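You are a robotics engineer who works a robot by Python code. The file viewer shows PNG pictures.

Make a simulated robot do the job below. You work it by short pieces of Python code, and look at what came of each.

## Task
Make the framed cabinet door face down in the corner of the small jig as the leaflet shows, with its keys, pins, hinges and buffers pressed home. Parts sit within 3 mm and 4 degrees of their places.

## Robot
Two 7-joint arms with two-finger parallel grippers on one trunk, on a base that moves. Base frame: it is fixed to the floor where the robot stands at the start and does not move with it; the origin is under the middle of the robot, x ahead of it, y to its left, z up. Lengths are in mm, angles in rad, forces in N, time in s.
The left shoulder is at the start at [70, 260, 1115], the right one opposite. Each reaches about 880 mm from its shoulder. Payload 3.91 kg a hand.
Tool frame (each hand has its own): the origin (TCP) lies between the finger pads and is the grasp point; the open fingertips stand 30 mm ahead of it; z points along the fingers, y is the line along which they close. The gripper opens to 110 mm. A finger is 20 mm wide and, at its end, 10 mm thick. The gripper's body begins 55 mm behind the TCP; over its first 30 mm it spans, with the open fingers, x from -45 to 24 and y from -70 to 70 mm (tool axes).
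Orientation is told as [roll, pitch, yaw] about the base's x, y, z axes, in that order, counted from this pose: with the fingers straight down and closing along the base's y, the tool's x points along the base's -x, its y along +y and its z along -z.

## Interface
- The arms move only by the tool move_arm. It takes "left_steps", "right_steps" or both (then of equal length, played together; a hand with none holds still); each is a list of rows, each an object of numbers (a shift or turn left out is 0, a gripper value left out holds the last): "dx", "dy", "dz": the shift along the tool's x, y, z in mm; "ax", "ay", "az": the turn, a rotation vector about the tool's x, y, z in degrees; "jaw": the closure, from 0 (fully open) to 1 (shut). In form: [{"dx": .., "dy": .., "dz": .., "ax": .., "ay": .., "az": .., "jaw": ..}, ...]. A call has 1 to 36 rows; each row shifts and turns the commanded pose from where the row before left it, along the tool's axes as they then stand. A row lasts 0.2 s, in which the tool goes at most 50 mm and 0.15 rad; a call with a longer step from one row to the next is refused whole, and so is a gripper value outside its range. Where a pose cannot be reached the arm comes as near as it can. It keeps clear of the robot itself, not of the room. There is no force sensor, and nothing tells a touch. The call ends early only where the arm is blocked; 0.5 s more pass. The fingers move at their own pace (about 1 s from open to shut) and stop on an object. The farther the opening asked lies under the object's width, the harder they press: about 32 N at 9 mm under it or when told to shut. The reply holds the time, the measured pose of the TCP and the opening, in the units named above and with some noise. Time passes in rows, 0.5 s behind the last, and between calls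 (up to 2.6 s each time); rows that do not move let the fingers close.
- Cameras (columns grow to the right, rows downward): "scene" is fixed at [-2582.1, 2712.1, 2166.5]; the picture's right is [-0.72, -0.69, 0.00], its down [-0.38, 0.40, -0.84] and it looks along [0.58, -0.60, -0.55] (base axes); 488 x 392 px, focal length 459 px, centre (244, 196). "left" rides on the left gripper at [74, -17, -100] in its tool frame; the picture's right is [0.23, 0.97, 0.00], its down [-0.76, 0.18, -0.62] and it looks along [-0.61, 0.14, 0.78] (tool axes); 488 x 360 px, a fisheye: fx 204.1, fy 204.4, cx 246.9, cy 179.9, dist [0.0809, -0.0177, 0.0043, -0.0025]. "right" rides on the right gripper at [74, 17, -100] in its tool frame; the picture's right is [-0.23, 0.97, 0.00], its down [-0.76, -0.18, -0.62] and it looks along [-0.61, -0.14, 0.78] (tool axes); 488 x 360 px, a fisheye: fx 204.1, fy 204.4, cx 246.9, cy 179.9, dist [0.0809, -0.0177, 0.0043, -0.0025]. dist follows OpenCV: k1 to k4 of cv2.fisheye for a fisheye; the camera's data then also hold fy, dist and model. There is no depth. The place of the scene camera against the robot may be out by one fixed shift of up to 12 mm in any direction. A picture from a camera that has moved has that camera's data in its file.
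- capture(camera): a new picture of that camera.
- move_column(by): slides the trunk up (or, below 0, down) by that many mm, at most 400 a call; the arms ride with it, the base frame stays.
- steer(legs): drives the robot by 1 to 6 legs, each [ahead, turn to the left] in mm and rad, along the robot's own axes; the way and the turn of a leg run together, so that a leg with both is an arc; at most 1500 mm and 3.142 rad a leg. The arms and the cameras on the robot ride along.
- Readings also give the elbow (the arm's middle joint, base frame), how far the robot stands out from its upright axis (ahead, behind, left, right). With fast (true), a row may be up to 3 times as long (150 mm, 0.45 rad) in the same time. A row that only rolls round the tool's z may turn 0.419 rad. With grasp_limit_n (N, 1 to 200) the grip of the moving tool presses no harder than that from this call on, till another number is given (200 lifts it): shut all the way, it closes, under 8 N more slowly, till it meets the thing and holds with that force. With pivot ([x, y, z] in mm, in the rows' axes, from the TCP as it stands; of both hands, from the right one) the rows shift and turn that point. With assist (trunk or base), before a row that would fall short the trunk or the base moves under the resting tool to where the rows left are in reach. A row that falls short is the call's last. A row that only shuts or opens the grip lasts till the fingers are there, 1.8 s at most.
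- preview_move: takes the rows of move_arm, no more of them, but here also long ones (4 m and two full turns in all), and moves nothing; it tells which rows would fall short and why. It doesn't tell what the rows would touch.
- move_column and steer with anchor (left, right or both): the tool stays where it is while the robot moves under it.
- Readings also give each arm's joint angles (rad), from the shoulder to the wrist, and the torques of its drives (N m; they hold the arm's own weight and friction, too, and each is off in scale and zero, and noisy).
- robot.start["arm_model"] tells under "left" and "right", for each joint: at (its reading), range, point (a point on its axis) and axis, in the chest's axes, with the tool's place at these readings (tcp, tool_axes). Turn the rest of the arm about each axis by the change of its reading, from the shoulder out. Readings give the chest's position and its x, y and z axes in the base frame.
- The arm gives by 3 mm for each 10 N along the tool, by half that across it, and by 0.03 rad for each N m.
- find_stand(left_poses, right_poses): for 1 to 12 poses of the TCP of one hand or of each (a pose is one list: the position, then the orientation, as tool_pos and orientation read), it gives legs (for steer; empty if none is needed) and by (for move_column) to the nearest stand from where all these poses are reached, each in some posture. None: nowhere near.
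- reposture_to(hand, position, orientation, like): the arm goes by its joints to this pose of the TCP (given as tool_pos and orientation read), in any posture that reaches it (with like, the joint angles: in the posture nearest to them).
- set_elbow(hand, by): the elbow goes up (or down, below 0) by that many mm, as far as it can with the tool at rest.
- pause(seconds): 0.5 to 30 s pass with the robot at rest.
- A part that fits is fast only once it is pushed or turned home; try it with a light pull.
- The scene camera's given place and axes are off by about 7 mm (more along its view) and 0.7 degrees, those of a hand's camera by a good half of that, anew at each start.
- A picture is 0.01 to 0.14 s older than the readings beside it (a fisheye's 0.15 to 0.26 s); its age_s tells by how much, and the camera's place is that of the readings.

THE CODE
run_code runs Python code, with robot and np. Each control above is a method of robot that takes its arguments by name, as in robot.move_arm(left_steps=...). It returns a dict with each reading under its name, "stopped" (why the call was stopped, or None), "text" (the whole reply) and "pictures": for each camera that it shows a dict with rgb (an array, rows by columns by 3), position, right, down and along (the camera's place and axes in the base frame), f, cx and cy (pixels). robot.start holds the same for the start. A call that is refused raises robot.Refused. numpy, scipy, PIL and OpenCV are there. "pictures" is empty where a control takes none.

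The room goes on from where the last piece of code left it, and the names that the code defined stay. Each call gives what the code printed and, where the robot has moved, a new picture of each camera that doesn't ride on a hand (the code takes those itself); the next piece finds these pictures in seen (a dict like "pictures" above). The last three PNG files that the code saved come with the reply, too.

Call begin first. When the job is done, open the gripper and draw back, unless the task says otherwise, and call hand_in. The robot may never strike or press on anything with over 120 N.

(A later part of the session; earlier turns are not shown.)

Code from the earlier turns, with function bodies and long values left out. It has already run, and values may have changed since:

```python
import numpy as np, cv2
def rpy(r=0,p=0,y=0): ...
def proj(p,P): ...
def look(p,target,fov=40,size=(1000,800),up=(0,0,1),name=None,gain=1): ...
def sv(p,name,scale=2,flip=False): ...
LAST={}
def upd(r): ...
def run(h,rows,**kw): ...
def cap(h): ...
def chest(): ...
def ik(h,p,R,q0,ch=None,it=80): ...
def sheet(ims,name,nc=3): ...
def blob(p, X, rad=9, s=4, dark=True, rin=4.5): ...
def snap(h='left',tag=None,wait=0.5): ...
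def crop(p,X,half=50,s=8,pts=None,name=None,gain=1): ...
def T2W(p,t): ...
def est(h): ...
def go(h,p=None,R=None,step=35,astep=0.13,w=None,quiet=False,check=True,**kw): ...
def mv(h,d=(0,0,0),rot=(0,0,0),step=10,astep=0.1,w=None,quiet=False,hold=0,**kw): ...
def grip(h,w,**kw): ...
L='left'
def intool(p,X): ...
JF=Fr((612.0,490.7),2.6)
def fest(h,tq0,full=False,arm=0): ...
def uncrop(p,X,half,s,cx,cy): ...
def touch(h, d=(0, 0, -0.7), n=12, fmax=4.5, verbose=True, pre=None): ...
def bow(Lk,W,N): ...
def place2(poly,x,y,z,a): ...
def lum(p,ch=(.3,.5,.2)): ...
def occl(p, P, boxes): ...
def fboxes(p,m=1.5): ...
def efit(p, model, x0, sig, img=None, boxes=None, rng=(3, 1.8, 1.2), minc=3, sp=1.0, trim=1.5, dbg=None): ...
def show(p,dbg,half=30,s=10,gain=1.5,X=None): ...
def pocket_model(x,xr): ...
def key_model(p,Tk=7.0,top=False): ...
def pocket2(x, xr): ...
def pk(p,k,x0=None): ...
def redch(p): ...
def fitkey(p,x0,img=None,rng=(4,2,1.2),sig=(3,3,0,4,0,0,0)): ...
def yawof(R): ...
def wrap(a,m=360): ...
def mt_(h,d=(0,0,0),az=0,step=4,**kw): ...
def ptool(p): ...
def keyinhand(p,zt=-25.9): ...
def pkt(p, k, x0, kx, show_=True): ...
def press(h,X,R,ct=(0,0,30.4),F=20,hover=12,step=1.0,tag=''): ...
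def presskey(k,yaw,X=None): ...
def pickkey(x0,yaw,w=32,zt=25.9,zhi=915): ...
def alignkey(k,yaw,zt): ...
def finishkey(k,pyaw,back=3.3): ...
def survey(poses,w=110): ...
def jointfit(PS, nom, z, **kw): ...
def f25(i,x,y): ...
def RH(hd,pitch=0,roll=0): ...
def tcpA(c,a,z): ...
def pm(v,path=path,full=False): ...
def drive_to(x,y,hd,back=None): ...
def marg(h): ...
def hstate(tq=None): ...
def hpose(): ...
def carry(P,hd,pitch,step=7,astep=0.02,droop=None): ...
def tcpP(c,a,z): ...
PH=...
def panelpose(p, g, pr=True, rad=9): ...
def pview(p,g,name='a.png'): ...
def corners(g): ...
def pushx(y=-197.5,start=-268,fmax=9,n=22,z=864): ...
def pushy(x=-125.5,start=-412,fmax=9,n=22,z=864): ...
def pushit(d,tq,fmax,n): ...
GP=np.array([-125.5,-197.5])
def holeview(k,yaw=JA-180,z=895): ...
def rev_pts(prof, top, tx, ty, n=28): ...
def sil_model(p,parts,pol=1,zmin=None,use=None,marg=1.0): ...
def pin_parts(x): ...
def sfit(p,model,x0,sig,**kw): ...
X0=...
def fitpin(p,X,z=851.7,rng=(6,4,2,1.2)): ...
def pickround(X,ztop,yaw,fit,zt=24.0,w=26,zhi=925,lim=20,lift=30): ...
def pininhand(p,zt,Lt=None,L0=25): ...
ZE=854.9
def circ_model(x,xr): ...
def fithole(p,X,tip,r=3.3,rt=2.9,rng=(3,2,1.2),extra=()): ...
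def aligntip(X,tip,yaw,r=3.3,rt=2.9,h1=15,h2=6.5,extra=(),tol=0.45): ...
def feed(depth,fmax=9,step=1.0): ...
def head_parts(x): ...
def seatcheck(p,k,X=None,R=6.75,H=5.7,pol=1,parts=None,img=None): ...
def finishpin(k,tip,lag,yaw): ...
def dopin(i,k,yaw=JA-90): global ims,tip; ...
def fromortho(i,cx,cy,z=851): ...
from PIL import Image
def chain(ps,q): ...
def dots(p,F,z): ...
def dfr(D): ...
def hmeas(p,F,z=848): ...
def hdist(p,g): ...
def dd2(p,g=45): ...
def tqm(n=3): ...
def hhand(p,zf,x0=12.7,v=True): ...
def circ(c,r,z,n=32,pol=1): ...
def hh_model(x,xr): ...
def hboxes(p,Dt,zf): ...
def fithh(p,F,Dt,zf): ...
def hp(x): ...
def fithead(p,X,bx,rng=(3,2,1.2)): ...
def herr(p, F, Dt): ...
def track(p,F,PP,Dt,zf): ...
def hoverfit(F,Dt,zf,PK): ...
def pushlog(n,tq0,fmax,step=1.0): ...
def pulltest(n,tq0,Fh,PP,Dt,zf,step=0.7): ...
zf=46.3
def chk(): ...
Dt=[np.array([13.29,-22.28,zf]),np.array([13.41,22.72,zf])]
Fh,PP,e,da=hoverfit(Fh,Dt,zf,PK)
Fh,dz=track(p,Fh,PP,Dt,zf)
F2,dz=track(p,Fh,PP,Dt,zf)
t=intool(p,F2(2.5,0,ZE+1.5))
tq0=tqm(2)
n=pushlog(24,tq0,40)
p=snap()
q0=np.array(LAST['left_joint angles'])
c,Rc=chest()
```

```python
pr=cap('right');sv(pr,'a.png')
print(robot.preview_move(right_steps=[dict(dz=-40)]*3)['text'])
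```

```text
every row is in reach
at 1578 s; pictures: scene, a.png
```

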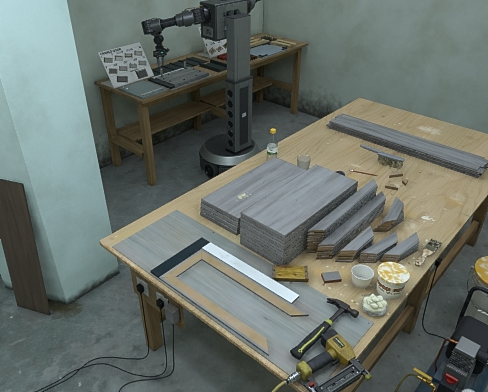

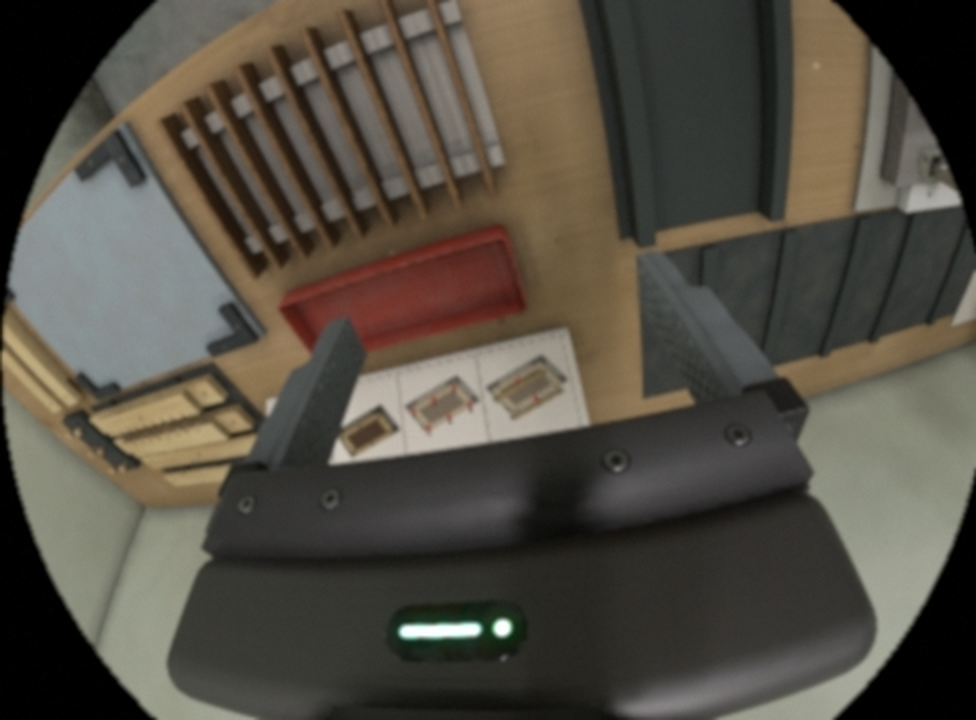

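```python
run('right',[dict(dz=-30.)]*4);print(LAST['right_tool_pos'],LAST['right_joint angles'])
mv(L,(0,0,30),step=15,quiet=True)
go(L,[530,620,1060],rpy(0,0,-60),quiet=True)
go(L,[540,690,1085],rpy(0,0,-60))
upd(robot.move_column(by=-130));print(LAST['right_tool_pos'],LAST['chest position'],est(L)[0])
go(L,[582,760,935],rpy(0,0,-60),step=20)
pb1=snap();sv(pb1,'a.png')
```

```text
[538.8, -328.1, 1202.6] [2.22, 1.11, -2.166, 2.196, -1.365, 0.145, 2.604]
left [ 541.6  687.6 1084.8] [  0.05  -0.02 -59.89] w 36.3 q [ 1.59  1.32 -1.77  1.55 -1.39  0.01  0.76] zc 1396.7
[537.1, -327.1, 1074.1] [118.8, 91.0, 1268.0] [540.5  687.57 954.68]
left [582.5 760.3 934.7] [  0.09   0.08 -59.87] w 36.3 q [ 1.56  1.16 -1.87  1.05 -1.3   0.15  0.43] zc 1268.0
at 1589 s; pictures: scene, a.png
```

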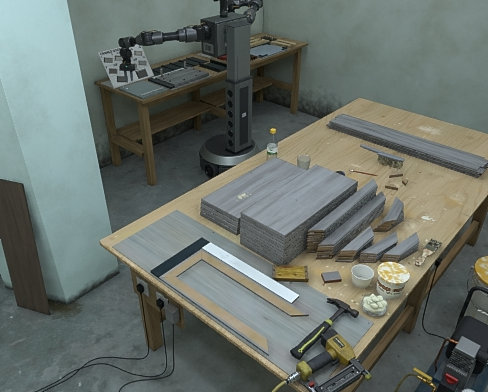

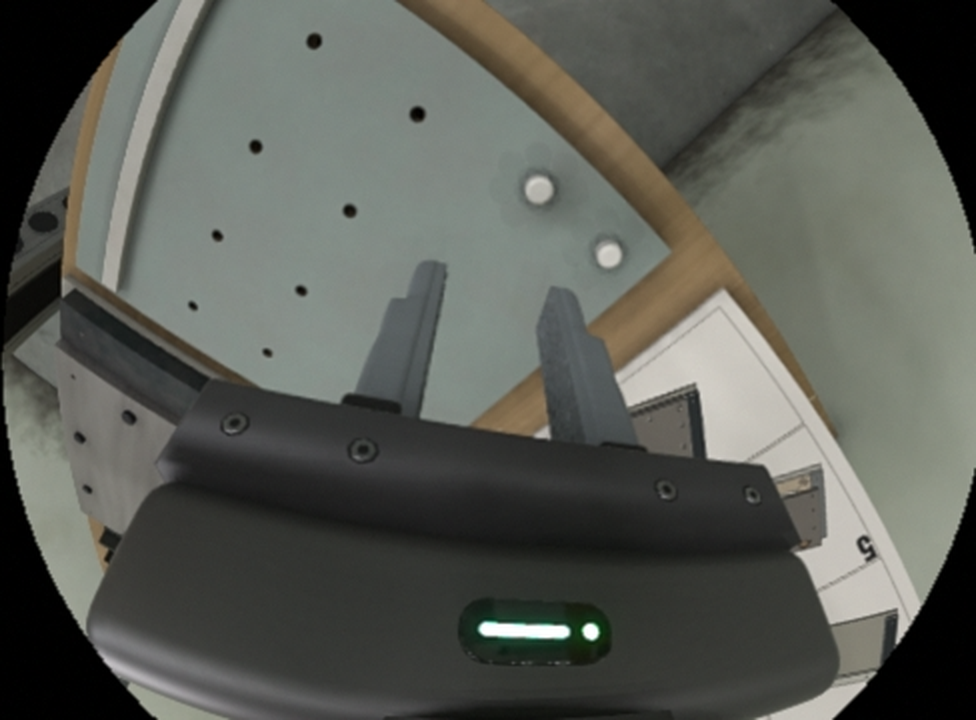

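```python
go(L,[540,740,900],rpy(0,0,15),step=20,quiet=True);pb2=snap()
go(L,[545,795,895],rpy(0,0,0),step=20,quiet=True);pb3=snap()
ims=[]
for pp in (pb1,pb2,pb3):
    for X in ([582,793,846],[632,795,846]):
        ims.append(Image.fromarray(look(pp,np.array(X,float),fov=14,size=(420,420),gain=1.0)['rgb']))
sheet(ims,'a.png',nc=2);print([pp['position'] for pp in (pb1,pb2,pb3)])
```

```text
[array([ 531.56,  815.45, 1036.33]), array([ 472.63,  706.65, 1002.66]), array([471.5 , 778.67, 996.55])]
at 1594 s; pictures: scene, a.png
```

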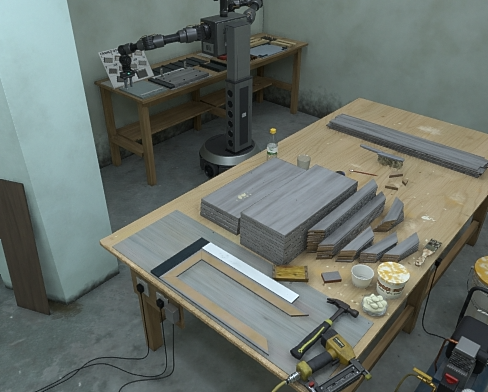

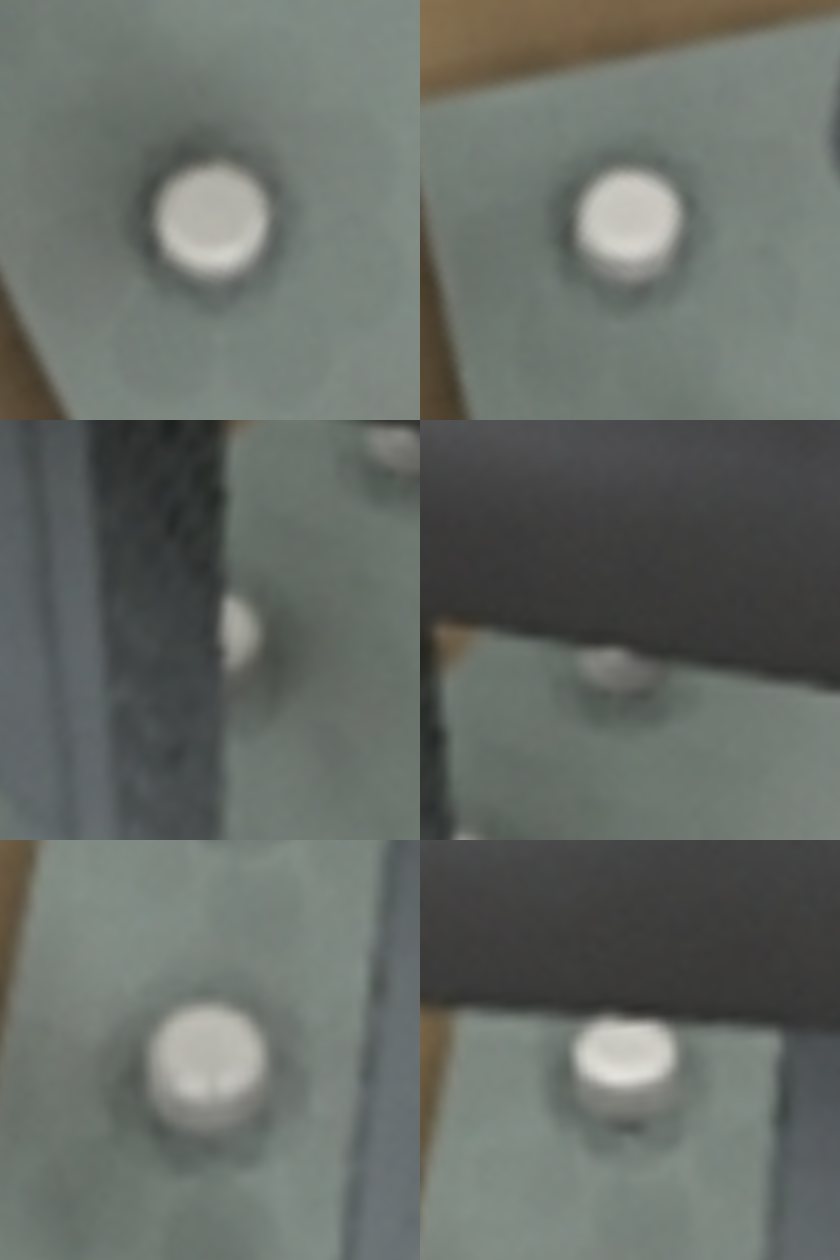

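```python
go(L,[630,680,885],rpy(0,0,-10),step=20,quiet=True);pb4=snap()
def bparts(x): return [rev_pts([(x[3]-1.2,0),(x[3]-0.35,0.35),(x[3],1.2),(x[3],x[4])],x[:3],0,0)]
def fitb(p,X,H=5.5,zm=2.5,rng=(4,2.5,1.5,1.2),R=6.5):
    dbg={};x=sfit(p,sil_model(p,bparts,pol=-1,zmin=X[2]-zm),[X[0],X[1],X[2],R,H],[3,3,0,0.3,0],dbg=dbg,rng=rng,minc=6,boxes=fboxes(p,0.5));return x,dbg
ims=[];BU={}
for nm,X,ps in (('b1',[582,793,846],(pb1,pb3,pb4)),('b2',[632,795,846],(pb1,pb4))):
    A_=[];b_=[]
    for pp in ps:
        x,dbg=fitb(pp,X);print(nm,x,dbg['rms'],dbg['n']);ims.append(show(pp,dbg,half=16,s=13,gain=1.0))
        d=x[:3]-pp['position'];d/=np.linalg.norm(d);M=np.eye(3)-np.outer(d,d);A_.append(M);b_.append(M@pp['position'])
    BU[nm]=np.linalg.lstsq(np.vstack(A_),np.concatenate(b_),rcond=None)[0];print(BU[nm])
sheet(ims,'a.png')
sheet([Image.fromarray(look(pb4,BU[k],fov=12,size=(500,500),gain=1.2)['rgb']) for k in BU],'b.png',nc=2)
```

```text
b1 [581.37 793.03 846.     6.44   5.5 ] 0.12535374056732612 17
b1 [582.36 793.34 846.     6.28   5.5 ] 0.09977221671595697 19
b1 [581.51 793.84 846.     6.35   5.5 ] 0.08545716522161348 18
[581.3  793.13 847.06]
b2 [631.81 795.1  846.     6.37   5.5 ] 0.05412757873832034 18
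b2 [632.   796.47 846.     6.06   5.5 ] 0.18211822358026197 19
[631.15 795.24 847.41]
at 1596 s; pictures: scene, a.png, b.png
```

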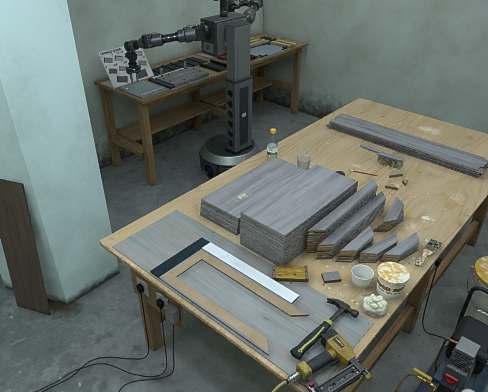

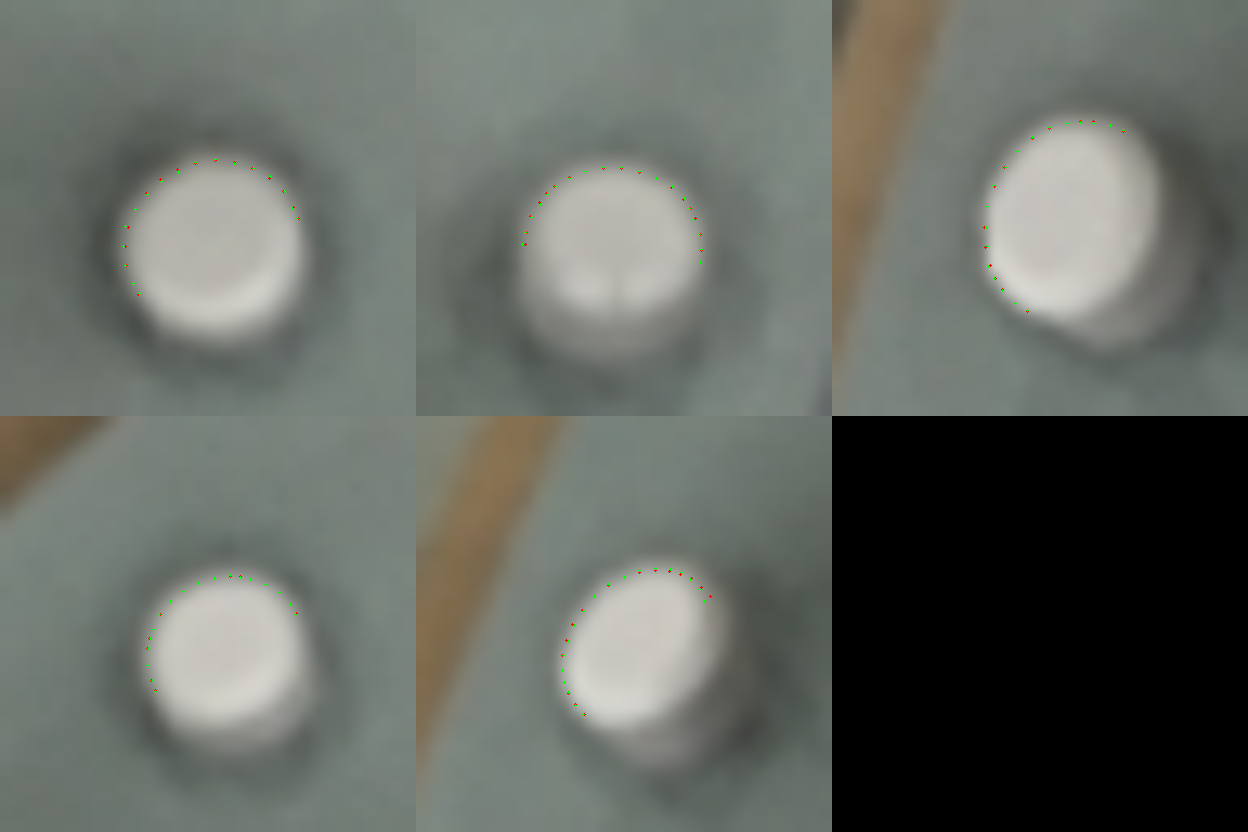

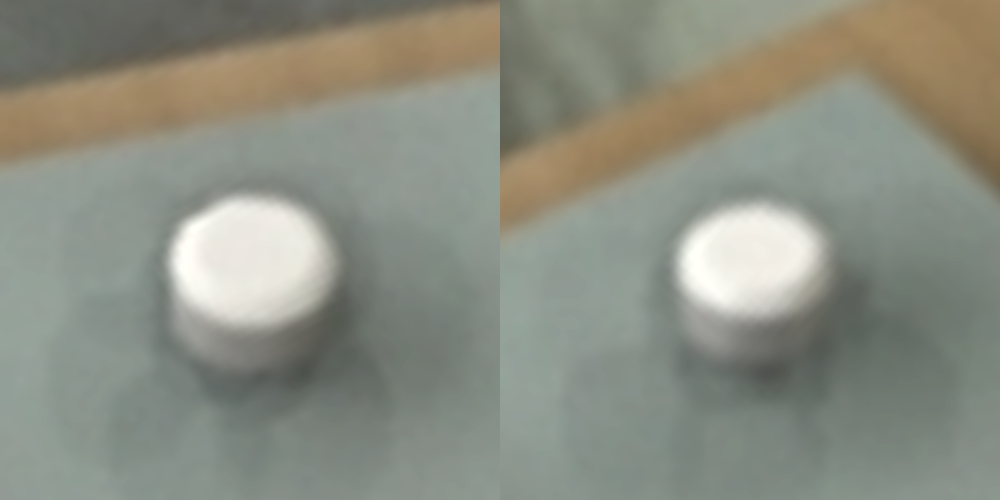

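```python
ZB=847.2
def fitbu(p,X,rng=(5,3,2,1.2)):
    dbg={};x=sfit(p,sil_model(p,bparts,pol=-1,zmin=ZB-3.5),[X[0],X[1],ZB,6.4,5.8],[3,3,0,0,0],dbg=dbg,rng=rng,minc=6,boxes=fboxes(p,0.5));return x,dbg
mv(L,(0,0,30),step=15,quiet=True)
zt=pickround(BU['b1'],ZB,-60,fitbu,zt=24.0,w=26,zhi=915,lim=20,lift=30);print(zt,LAST['left_grip_width'])
p=snap();look(p,T2W(p,[0,0,32]),fov=20,name='b.png',gain=1.2);
```

```text
[581.24 792.04 847.2 ] 0.4 22 [-0.79 -0.11 37.63]
[ 1.44 -1.03 26.93]
[-0.45  0.68 23.62]
[ 0.62  0.07 23.48]
[-0.45 -0.17 24.11]
grip 11.4
F [ 0.4 -0.1 -1.3]
left [581.6 792.8 919.7] [ -0.14   0.44 -59.9 ] w 11.4 q [ 1.57  1.1  -2.06  0.86 -1.19  0.3   0.35] zc 1271.2
23.870312812398083 11.4
at 1612 s; pictures: scene, a.png, b.png
```

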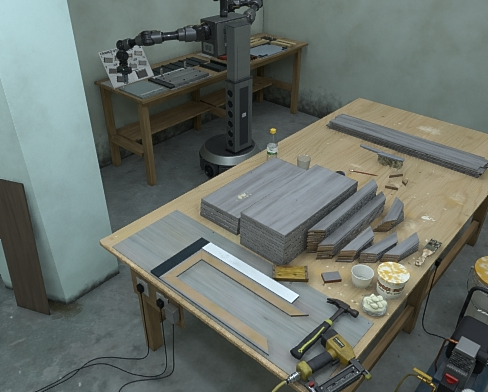

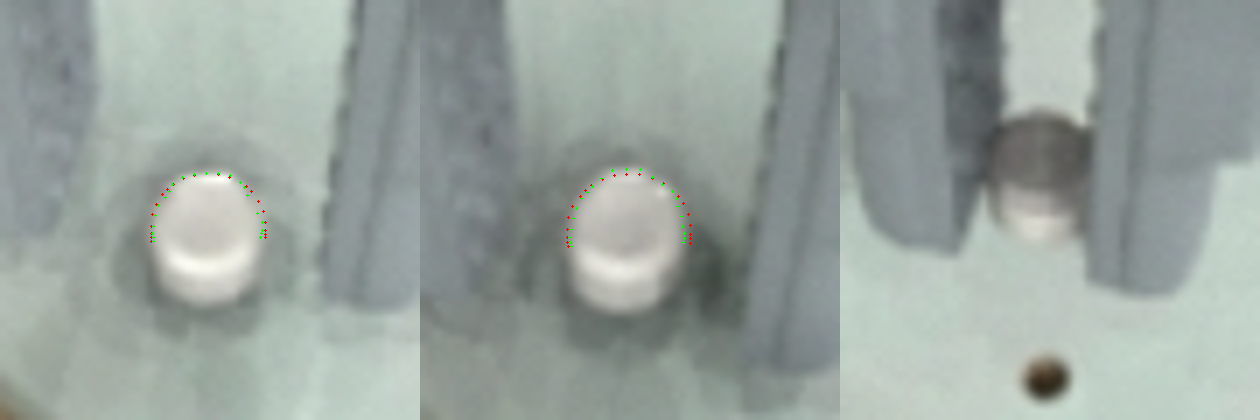

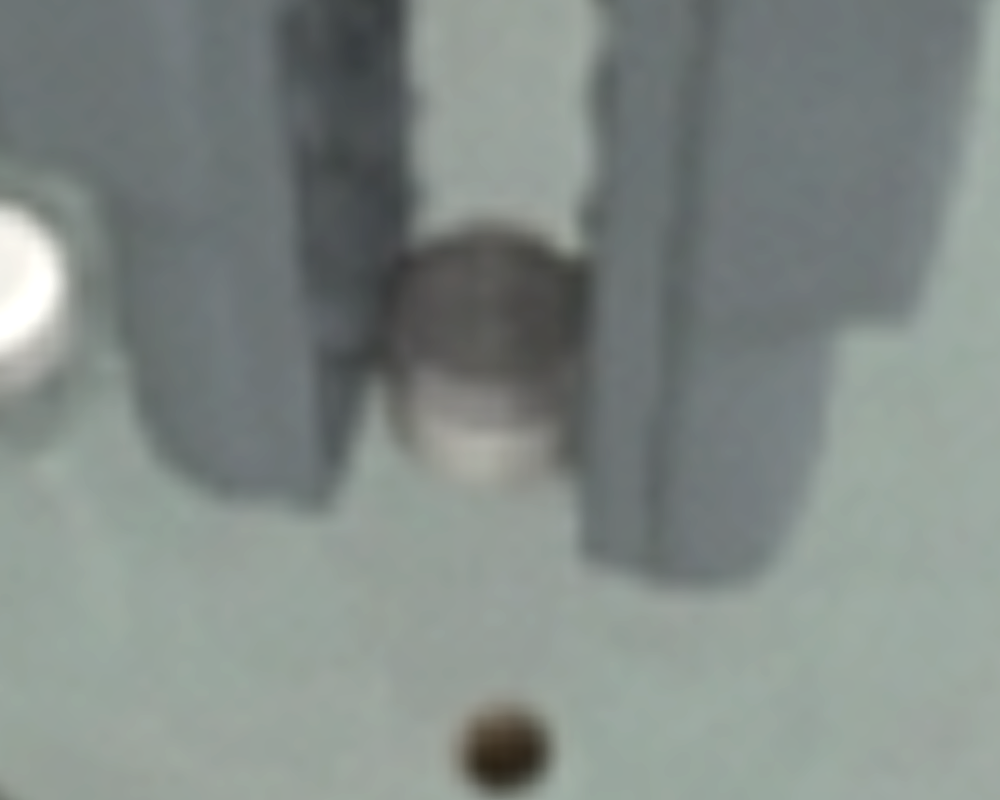

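```python
go(L,[520,680,925],rpy(0,0,-60),step=20,quiet=True)
upd(robot.move_column(by=125));print(LAST['chest position'],est(L)[0])
go(L,JF(-150,32,990),rpy(0,0,-60),step=20,quiet=True)
go(L,JF(-150,32,903),rpy(0,0,-60),step=15)
p=snap();look(p,T2W(p,[0,0,32]),fov=20,name='b.png',gain=1.6);sv(p,'a.png')
```

```text
[119.5, 89.4, 1393.6] [ 520.11  679.09 1049.86]
left [460.3 516.7 902.5] [ -0.02  -0.13 -60.14] w 11.4 q [ 1.21  1.11 -2.02  1.92 -0.86 -0.4   1.22] zc 1396.9
at 1620 s; pictures: scene, b.png, a.png
```

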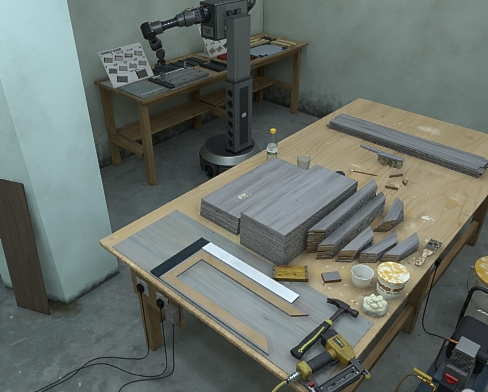

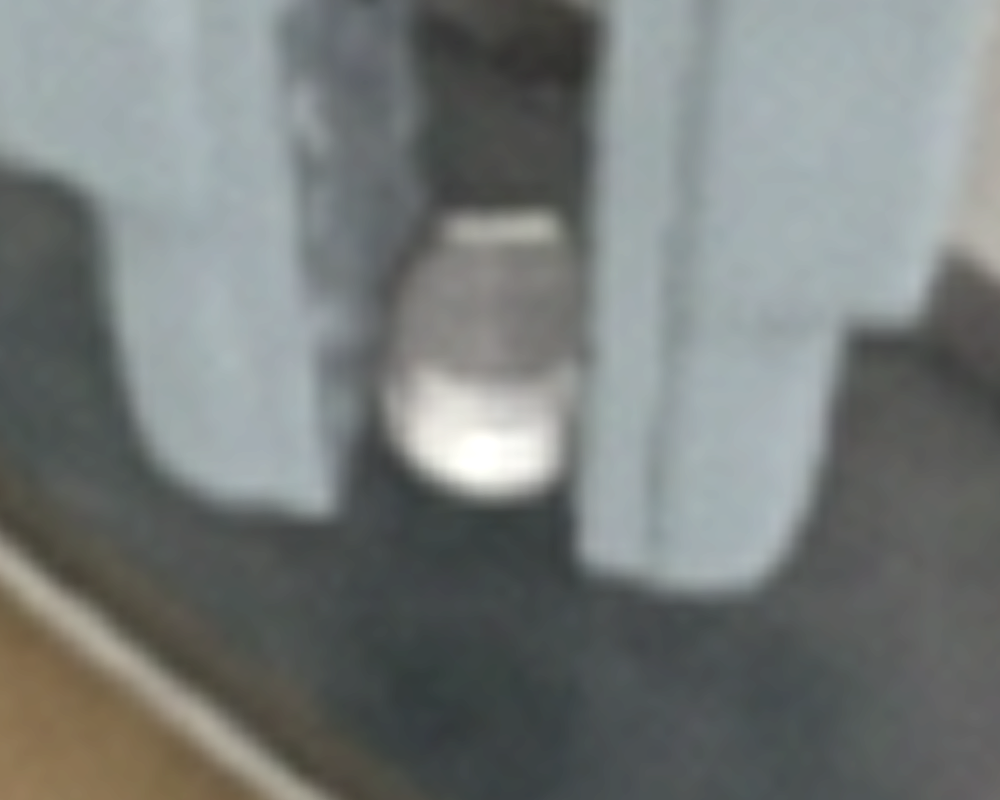

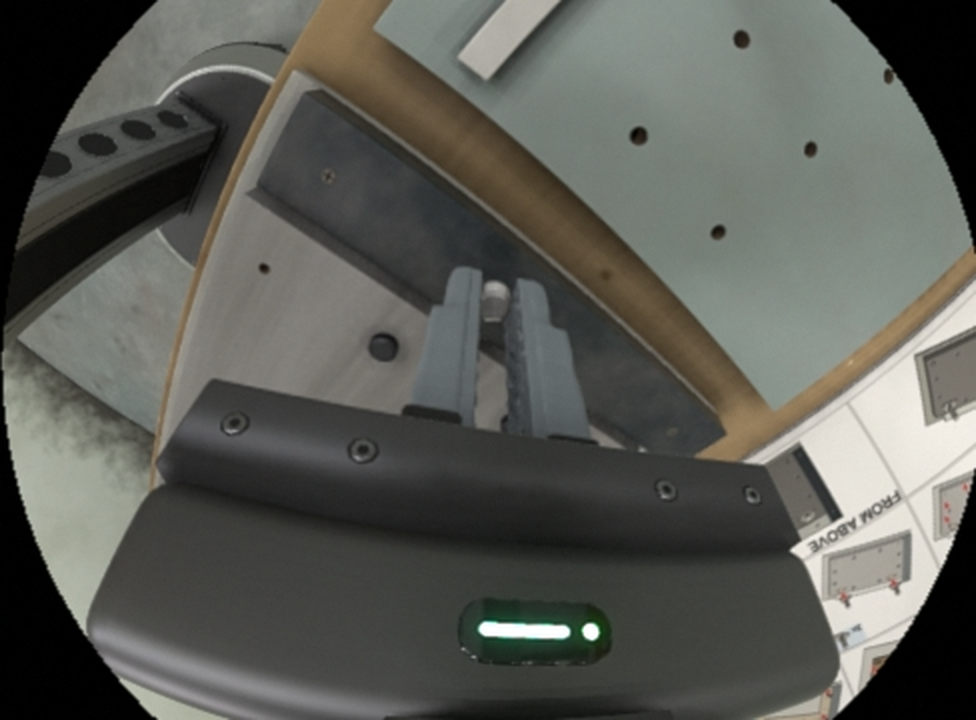

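```python
def bufinhand(p,zt):
    q=ptool(p);dbg={}
    x=sfit(q,sil_model(q,bparts,pol=-1),[0,-0.2,-zt,6.4,6.2],[2,0.5,0,0.3,0],dbg=dbg,boxes=fboxes(q,0.8),rng=(3,2,1.2),minc=10)
    print('buffer',x,round(dbg['rms'],2),dbg['n']);return x,show(q,dbg,half=18,s=14,gain=1.5)
xs=[]
for i in range(2):
    p=snap();x,im=bufinhand(p,zt);xs.append(x)
x=np.mean(xs,0);tipb=np.array([x[0],-x[1],zt+14.]);print(tipb)
XL=JF(*(GP+PH['bL']),ZE);Rr=rpy(0,0,-60)
go(L,JF(-190,0,915),Rr,step=15,quiet=True)
go(L,XL-Rr@tipb+[0,0,16],Rr,step=12)
p=snap();c=crop(p,XL,25,10,gain=1.4);sheet([im,c],'a.png',nc=2);print(blob(p,XL,rad=7,rin=3))
```

```text
buffer [ -0.46  -0.06 -23.87   7.     6.2 ] 0.17 12
buffer [ -0.43  -0.03 -23.87   6.98   6.2 ] 0.18 12
[-0.44  0.04 37.87]
left [383.7 454.6 907.8] [ -0.16  -0.11 -59.88] w 11.4 q [ 1.13  1.06 -2.08  2.19 -0.88 -0.66  1.47] zc 1396.6
[382.48 454.23 854.9 ]
at 1624 s; pictures: scene, a.png
```

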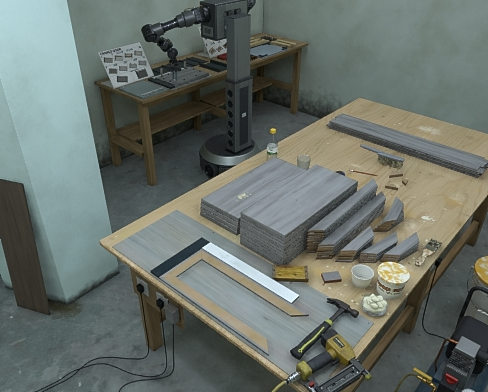

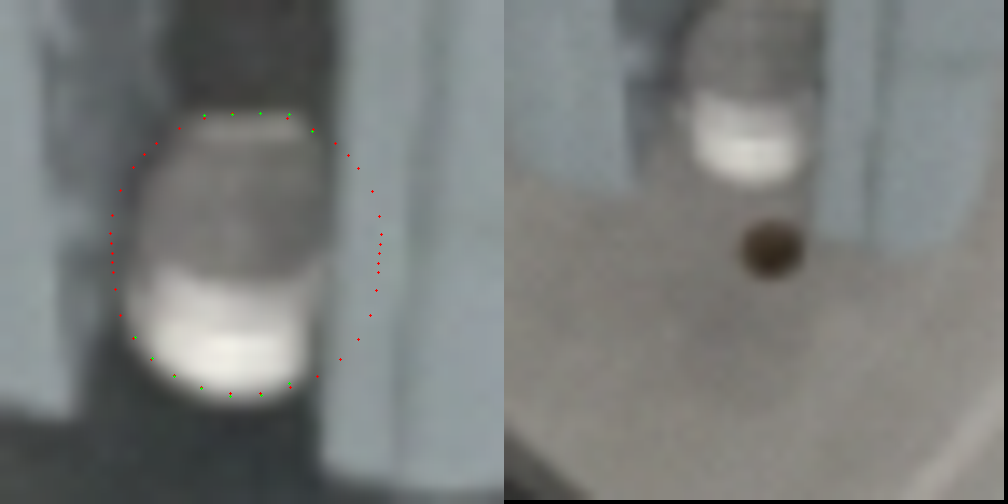

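```python
tipb=np.array([-0.55,0.1,zt+14.])
def bboxes(p,tip,zt): return fboxes(p,0.4)+[([tip[0]-6.9,tip[1]-6.9,zt-0.5],[tip[0]+6.9,tip[1]+6.9,zt+7.3])]
def fitbh(p,X,tip,zt,rng=(3,2,1.2)):
    dbg={};x=sfit(p,circ_model,[X[0],X[1],ZE,2.7],[3,3,0,0.2],dbg=dbg,boxes=bboxes(p,tip,zt),rng=rng,minc=8);return x,dbg
def alignbuf(X,tip,zt,pk):
    p=snap();b=blob(p,X,rad=7,rin=3);X=X if b is None else b
    x,dbg=fitbh(p,X,tip,zt);e=intool(p,x[:3])-tip;print('hole',x,e,round(dbg['rms'],2),dbg['n']);ims=[show(p,dbg,half=20,s=10,gain=1.4)]
    mt_(L,(e[0]*0.8,e[1]*0.8,e[2]-14));e=np.array([e[0]*.2,e[1]*.2,14])
    p=snap();x,dbg=fitbh(p,T2W(p,tip+e),tip,zt,rng=(4,2.5,1.5,1.2));e=intool(p,x[:3])-tip;print('hole',x,e,round(dbg['rms'],2),dbg['n']);ims.append(show(p,dbg,half=20,s=10,gain=1.4))
    xp,d2=fithead(p,JF(*(GP+PH[pk]))+x[:2]-X0[:2],fboxes(p,0.5),rng=(4,2.5,1.5,1.2));ims.append(show(p,d2,half=20,s=10,gain=1.4))
    offt=intool(p,x[:3])-intool(p,xp[:3]);y0=yawof(p['TR']);off=x[:3]-xp[:3];print('pin',xp,off,round(d2['rms'],2),d2['n'])
    mt_(L,(e[0]*0.6,e[1]*0.6,e[2]-4.5),step=3);e=np.array([0,0,4.5])
    for it in range(6):
        p=snap();xp,d2=fithead(p,T2W(p,tip+e)-off,fboxes(p,0.5),rng=(4,2.5,1.5,1.2));e=intool(p,xp[:3]+off)-tip;print('  e',e,round(d2['rms'],2),d2['n'])
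        if np.abs(e[:2]).max()<0.4: break
        mt_(L,(e[0]*0.65,e[1]*0.65,0));e=e*[0.35,0.35,1]
    ims.append(crop(p,T2W(p,tip),20,10,gain=1.4));sheet(ims,'a.png',nc=4);return off,e
X0=XL;off,e=alignbuf(XL,tipb,zt,'l2');print(est(L)[0])
```

```text
Traceback (most recent call last):
  File "code175", line 18, in <module>
    X0=XL;off,e=alignbuf(XL,tipb,zt,'l2');print(est(L)[0])
                ~~~~~~~~^^^^^^^^^^^^^^^^^
  File "code175", line 7, in alignbuf
    x,dbg=fitbh(p,X,tip,zt);e=intool(p,x[:3])-tip;print('hole',x,e,round(dbg['rms'],2),dbg['n']);ims=[show(p,dbg,half=20,s=10,gain=1.4)]
          ~~~~~^^^^^^^^^^^^
  File "code175", line 4, in fitbh
    dbg={};x=sfit(p,circ_model,[X[0],X[1],ZE,2.7],[3,3,0,0.2],dbg=dbg,boxes=bboxes(p,tip,zt),rng=rng,minc=8);return x,dbg
             ~~~~^^^^^^^^^^^^^^^^^^^^^^^^^^^^^^^^^^^^^^^^^^^^^^^^^^^^^^^^^^^^^^^^^^^^^^^^^^^^^^^^^^^^^^^^^^^
IndexError: arrays used as indices must be of integer (or boolean) type
at 1625 s; pictures: scene
```

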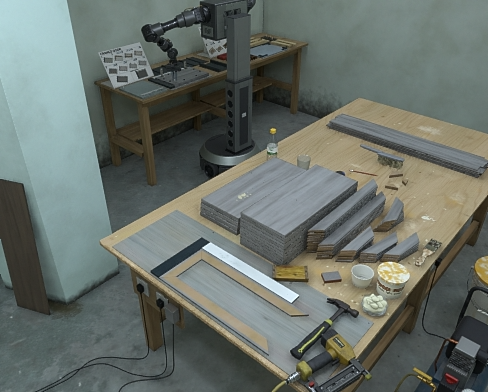

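```python
def cm20(x,xr): return circ(x[:2],x[3],x[2],n=22)
def fitbh(p,X,tip,zt,rng=(3,2,1.2)):
    dbg={};x=sfit(p,cm20,[X[0],X[1],ZE,2.5],[3,3,0,0.15],dbg=dbg,boxes=bboxes(p,tip,zt),rng=rng,minc=8);return x,dbg
X0=XL;off,e=alignbuf(XL,tipb,zt,'l2');print(est(L)[0])
```

```text
hole [382.34 454.33 854.9    2.51] [ 1.33 -1.6  15.12] 0.11 22
hole [383.03 453.63 854.9    2.6 ] [-0.69 -0.09 14.35] 0.3 22
pin [446.4  457.31 860.9    6.54] [-63.37  -3.68  -6.  ] 0.08 26
  e [-0.37 -0.73  4.56] 0.1 26
  e [ 0.41 -0.26  3.56] 0.12 27
  e [ 0.44 -0.37  3.6 ] 0.11 27
  e [ 0.42 -0.34  3.6 ] 0.12 27
  e [-1.36  0.46  4.64] 0.1 26
  e [-0.24  0.07  4.51] 0.12 27
[382.64 455.01 897.28]
at 1633 s; pictures: scene, a.png
```

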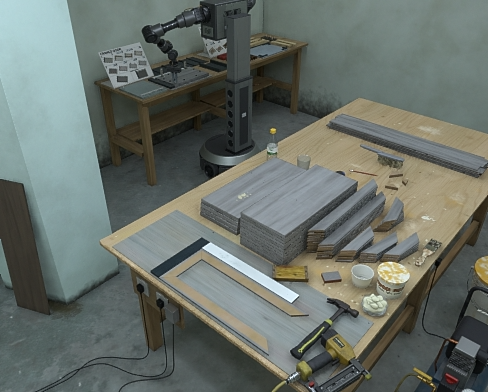

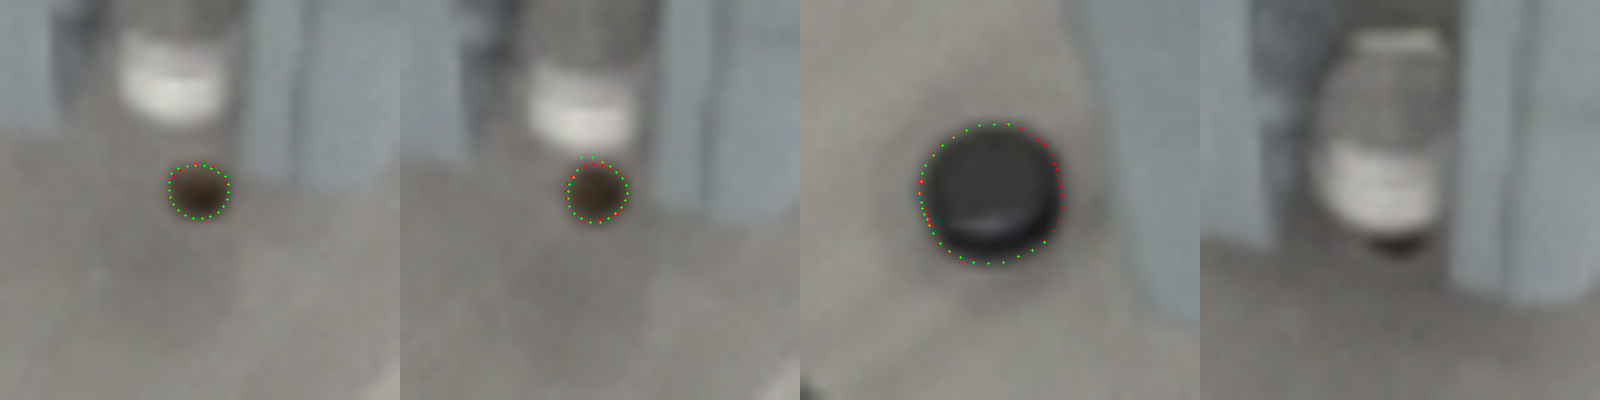

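```python
tq0=tqm(2);pf,lag,Ff=feed(5,fmax=6,step=0.9)
p=snap();xp,d2=fithead(p,JF(*(GP+PH['l2'])),fboxes(p,0.5),rng=(4,2.5,1.5,1.2));print(intool(p,xp[:3]+off)-tipb)
look(p,T2W(p,[0,0,30]),fov=20,name='a.png',gain=1.4);
```

```text
z/F 897.2/1 895.5/1 894.5/2 893.6/1 892.5/1 892.2/0 890.8/1 889.6/0 889.0/1 888.9/-1 887.4/1 886.4/-1 885.9/-1 lag 0.4 F [ 0.8 -1.5 -1.5]
[-0.31  0.42 -6.53]
at 1640 s; pictures: scene, a.png
```

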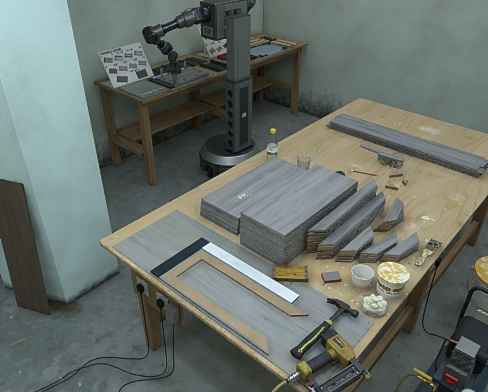

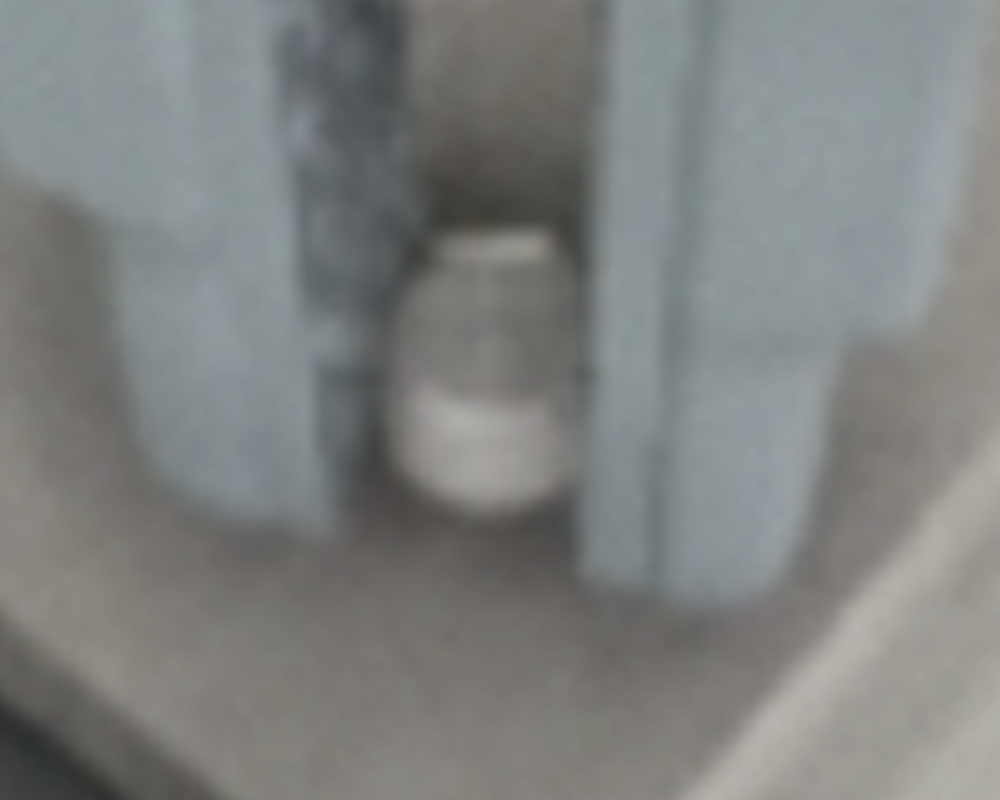

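```python
n=pushlog(12,tq0,15,step=0.8)
run(L,[dict(dx=0.)]*2)
def bstate():
    p=snap();xp,d2=fithead(p,JF(*(GP+PH[pk])),fboxes(p,0.5),rng=(4,2.5,1.5,1.2));u=proj(p,xp[:3]);print('z %.1f F %.1f pin px'%(est(L)[0][2],fest(L,tq0)[2]),u.round(2));return Image.fromarray(look(p,T2W(p,[0,0,30]),fov=16,size=(400,400),gain=1.4)['rgb'])
pk='l2';ims=[bstate()]
for i in range(12):
    run(L,[dict(dz=-0.8)]);Fz=fest(L,tq0)[2]
    if Fz<4: ims.append(bstate())
    if Fz<-4.5 or est(L)[0][2]>887.3: break
sheet(ims[:1]+ims[-3:],'a.png',nc=4)
```

```text
886.1/3 886.2/8 885.8/12 886.3/7 886.2/14 886.3/13 885.6/14 885.6/18 [ 0.7  1.9 17.8] None
z 885.5 F 15.5 pin px [303.44 194.55]
z 885.5 F 7.8 pin px [303.47 194.57]
z 886.0 F 4.3 pin px [303.45 194.56]
z 885.9 F 2.3 pin px [303.37 194.52]
z 885.2 F -0.9 pin px [302.66 194.83]
z 884.6 F -0.3 pin px [302.8  194.78]
z 885.6 F 0.4 pin px [302.5  193.95]
z 887.2 F -0.9 pin px [302.3  193.13]
z 887.5 F -1.4 pin px [302.21 192.23]
at 1652 s; pictures: scene, a.png
```

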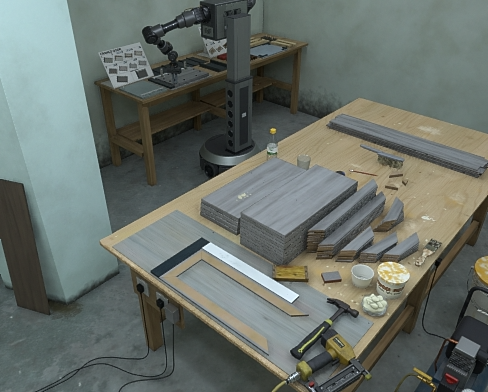

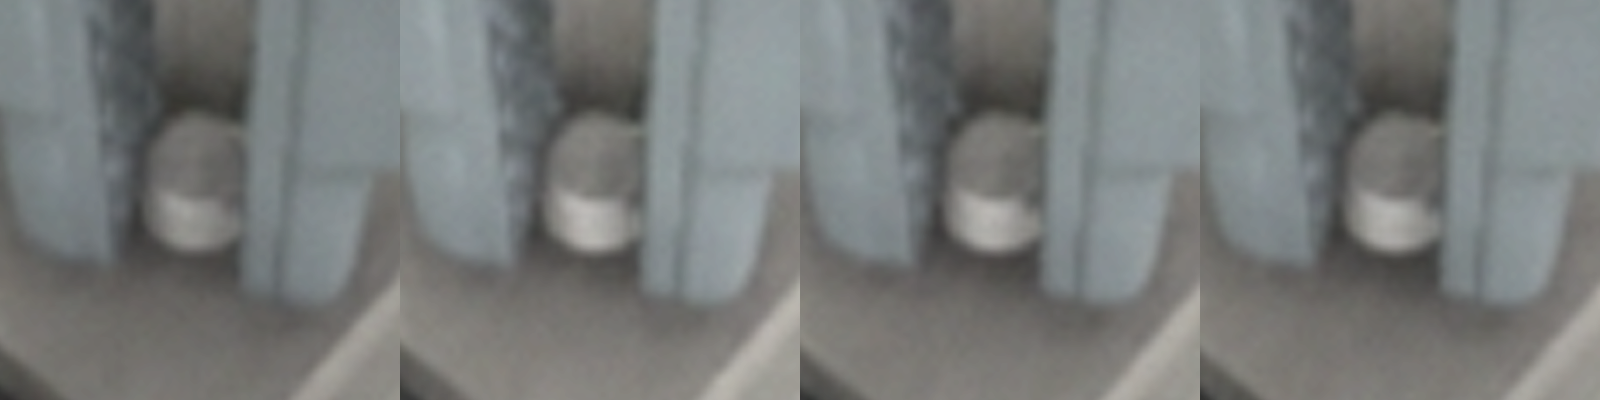

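```python
n=pushlog(8,tq0,4,step=0.7)
grip(L,24);p=snap();a=Image.fromarray(look(p,T2W(p,[0,0,30]),fov=16,size=(400,400),gain=1.4)['rgb'])
mv(L,(0,0,22),step=5,quiet=True);p=snap();b=Image.fromarray(look(p,XL+[0,0,4],fov=16,size=(400,400),gain=1.4)['rgb'])
xp,d2=fithead(p,JF(*(GP+PH['l2'])),fboxes(p,0.5),rng=(4,2.5,1.5,1.2));XB=xp[:3]+off;print(XB)
sheet([a,b],'a.png',nc=2)
```

```text
886.9/1 886.8/-1 885.7/1 885.0/-2 885.0/-1 885.0/5 [-0.1  0.2  4.6] None
grip 23.6
[383.77 453.89 854.9 ]
at 1657 s; pictures: scene, a.png
```

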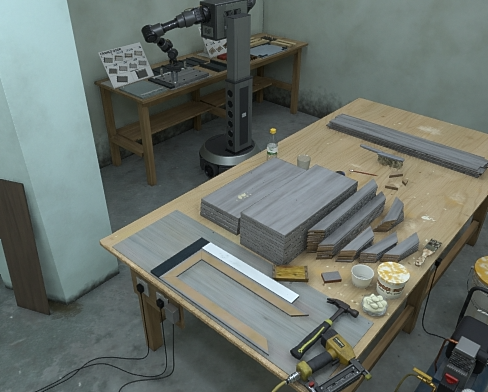

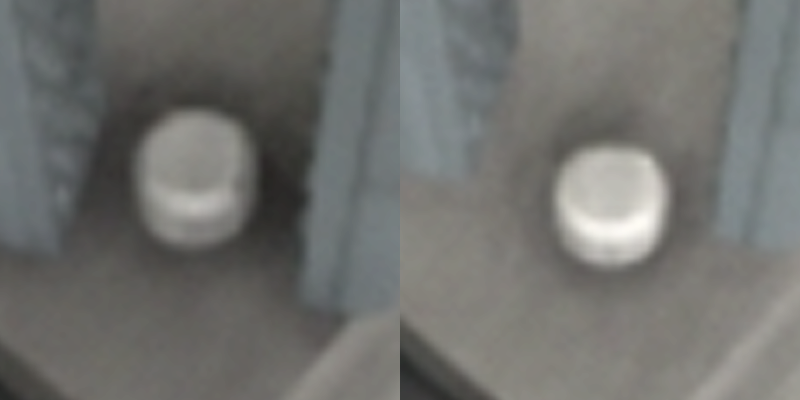

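```python
press(L,np.r_[XB[:2],863.0],Rr,ct=(0,0,30),F=30,hover=12,step=0.8,tag='bL')
grip(L,26);p=snap();look(p,XB+[0,0,4],fov=16,size=(600,600),gain=1.4,name='a.png');print(est(L)[0])
```

```text
bL tip z/F 864.6/0 864.3/-2 864.0/1 863.9/-1 863.7/3 863.7/8 863.6/4 863.3/11 863.3/13 863.1/18 863.1/20 863.3/15 863.2/20 863.2/23 863.2/28 863.1/31 xy err [ 0.9 -0.1] None
grip 25.9
[384.13 453.37 907.67]
at 1669 s; pictures: scene, a.png
```

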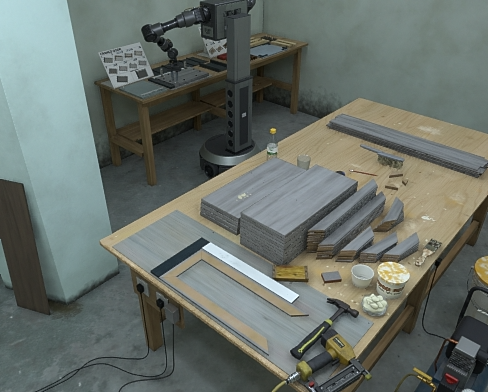

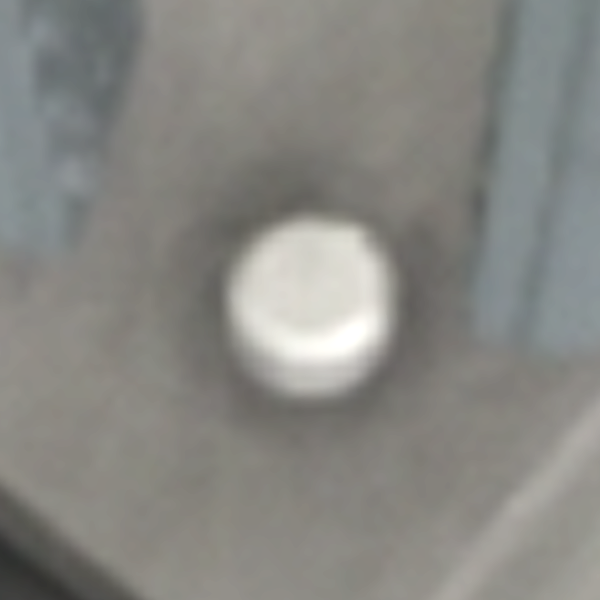

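```python
def regrip(XB,off,pk,ztcp=886.6,lim=20):
    p=snap();xp,d2=fithead(p,XB-off,fboxes(p,0.5),rng=(4,2.5,1.5,1.2));t=intool(p,xp[:3]+off)
    mt_(L,(t[0]*0.8,t[1]*0.8,est(L)[0][2]-ztcp),step=3)
    for it in range(5):
        p=snap();xp,d2=fithead(p,XB-off,fboxes(p,0.5),rng=(4,2.5,1.5,1.2));t=intool(p,xp[:3]+off);print(t)
        if abs(t[1])<0.45 and abs(t[0])<1.2: break
        mt_(L,(t[0]*0.5,t[1]*0.65,0))
    grip(L,0,grasp_limit_n=lim)
regrip(XB,off,'l2');tq0=tqm(3);ims=[bstate()];z0=est(L)[0][2]
for i in range(5):
    run(L,[dict(dz=-0.7)]);ims.append(bstate())
    if fest(L,tq0)[2]<-5.5 or est(L)[0][2]>z0+2: break
sheet(ims[:1]+ims[-2:],'a.png',nc=3);npull=i+1
```

```text
[ 0.16 -0.61 32.02]
[-0.06 -0.64 32.05]
[-0.02  0.61 32.29]
[-0.13  0.62 32.33]
[-0.25 -0.46 32.35]
grip 11.5
z 887.1 F 0.6 pin px [303.52 192.74]
z 888.5 F -0.0 pin px [302.7  191.73]
z 890.2 F -1.3 pin px [302.6  190.91]
at 1681 s; pictures: scene, a.png
```

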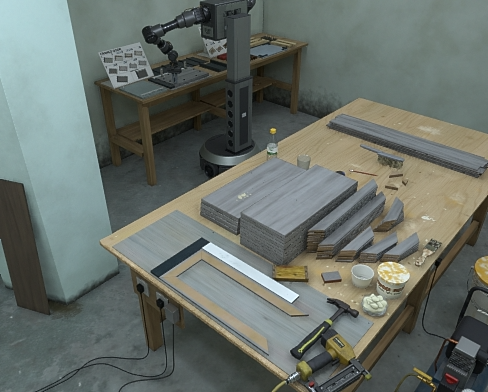

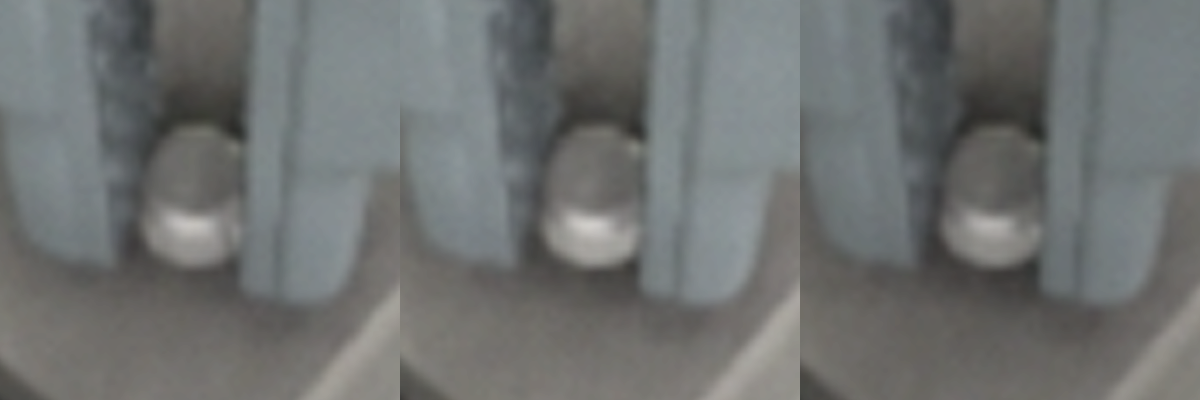

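```python
n=pushlog(9,tq0,5,step=0.7)
grip(L,24);mv(L,(0,0,22),step=5,quiet=True);p=snap();ims=[Image.fromarray(look(p,XB+[0,0,4],fov=12,size=(400,400),gain=1.3)['rgb'])]
grip(L,0)
go(L,[XB[0],XB[1],863+30+8],Rr,step=5,quiet=True);go(L,[XB[0],XB[1],863+30+2.5],Rr,step=2,quiet=True)
tq0=tqm(2);out=[]
for i in range(26):
    r=run(L,[dict(dz=1.0)]);Fz=fest(L,tq0);p=snap(wait=0.0) if False else snap()
    xp,d2=fithead(p,XB-off,fboxes(p,0.5),rng=(4,2.5,1.5,1.2));u=proj(p,xp[:3])
    print('%d tip %.1f F %s px %s'%(i,est(L)[0][2]-30,Fz.round(1),u.round(2)))
    if r['stopped'] or Fz[2]>48: break
npress=i+1
mt_(L,(0,0,-npress-12),step=4);grip(L,26);p=snap();ims.append(Image.fromarray(look(p,XB+[0,0,4],fov=12,size=(400,400),gain=1.3)['rgb']));sheet(ims,'a.png',nc=2)
```

```text
887.5/1 887.5/1 887.3/0 887.3/0 887.2/4 887.2/5 [ 1.  -0.9  5.3] None
grip 23.5
grip 0.0
0 tip 865.1 F [0.2 0.5 1.9] px [300.29 186.71]
1 tip 863.9 F [0.1 0.5 1.6] px [300.52 187.51]
2 tip 863.3 F [ 0.5 -0.1 -0.5] px [300.63 187.92]
3 tip 863.4 F [-0.1  0.7  5.9] px [300.57 187.93]
4 tip 863.2 F [0.  0.9 7.6] px [300.67 188.11]
5 tip 863.1 F [-0.3  1.2 11.6] px [300.7  188.07]
6 tip 863.2 F [-0.5  1.6 14.9] px [300.72 188.08]
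7 tip 863.1 F [-0.6  2.1 17.4] px [300.81 188.06]
8 tip 863.0 F [-0.6  2.4 18.6] px [300.85 188.26]
9 tip 863.2 F [-0.6  2.8 22.4] px [300.97 188.15]
10 tip 862.9 F [-0.2  2.6 19.4] px [300.88 188.24]
11 tip 862.9 F [-0.5  3.2 25.4] px [300.99 188.26]
12 tip 862.9 F [-0.9  3.5 27.8] px [301.01 188.42]
13 tip 862.9 F [-0.2  3.6 26.3] px [301.06 188.58]
14 tip 862.5 F [-0.1  4.5 33.9] px [300.95 188.68]
15 tip 862.7 F [-2.1  5.1 36. ] px [300.92 189.  ]
16 tip 862.7 F [-3.1  5.5 40.8] px [301.  189.1]
17 tip 862.5 F [-3.1  5.8 43.6] px [301.   189.17]
18 tip 862.6 F [-3.2  6.2 46.3] px [301.04 189.22]
19 tip 862.3 F [-3.3  6.5 49.3] px [300.96 189.32]
grip 26.0
at 1712 s; pictures: scene, a.png
```

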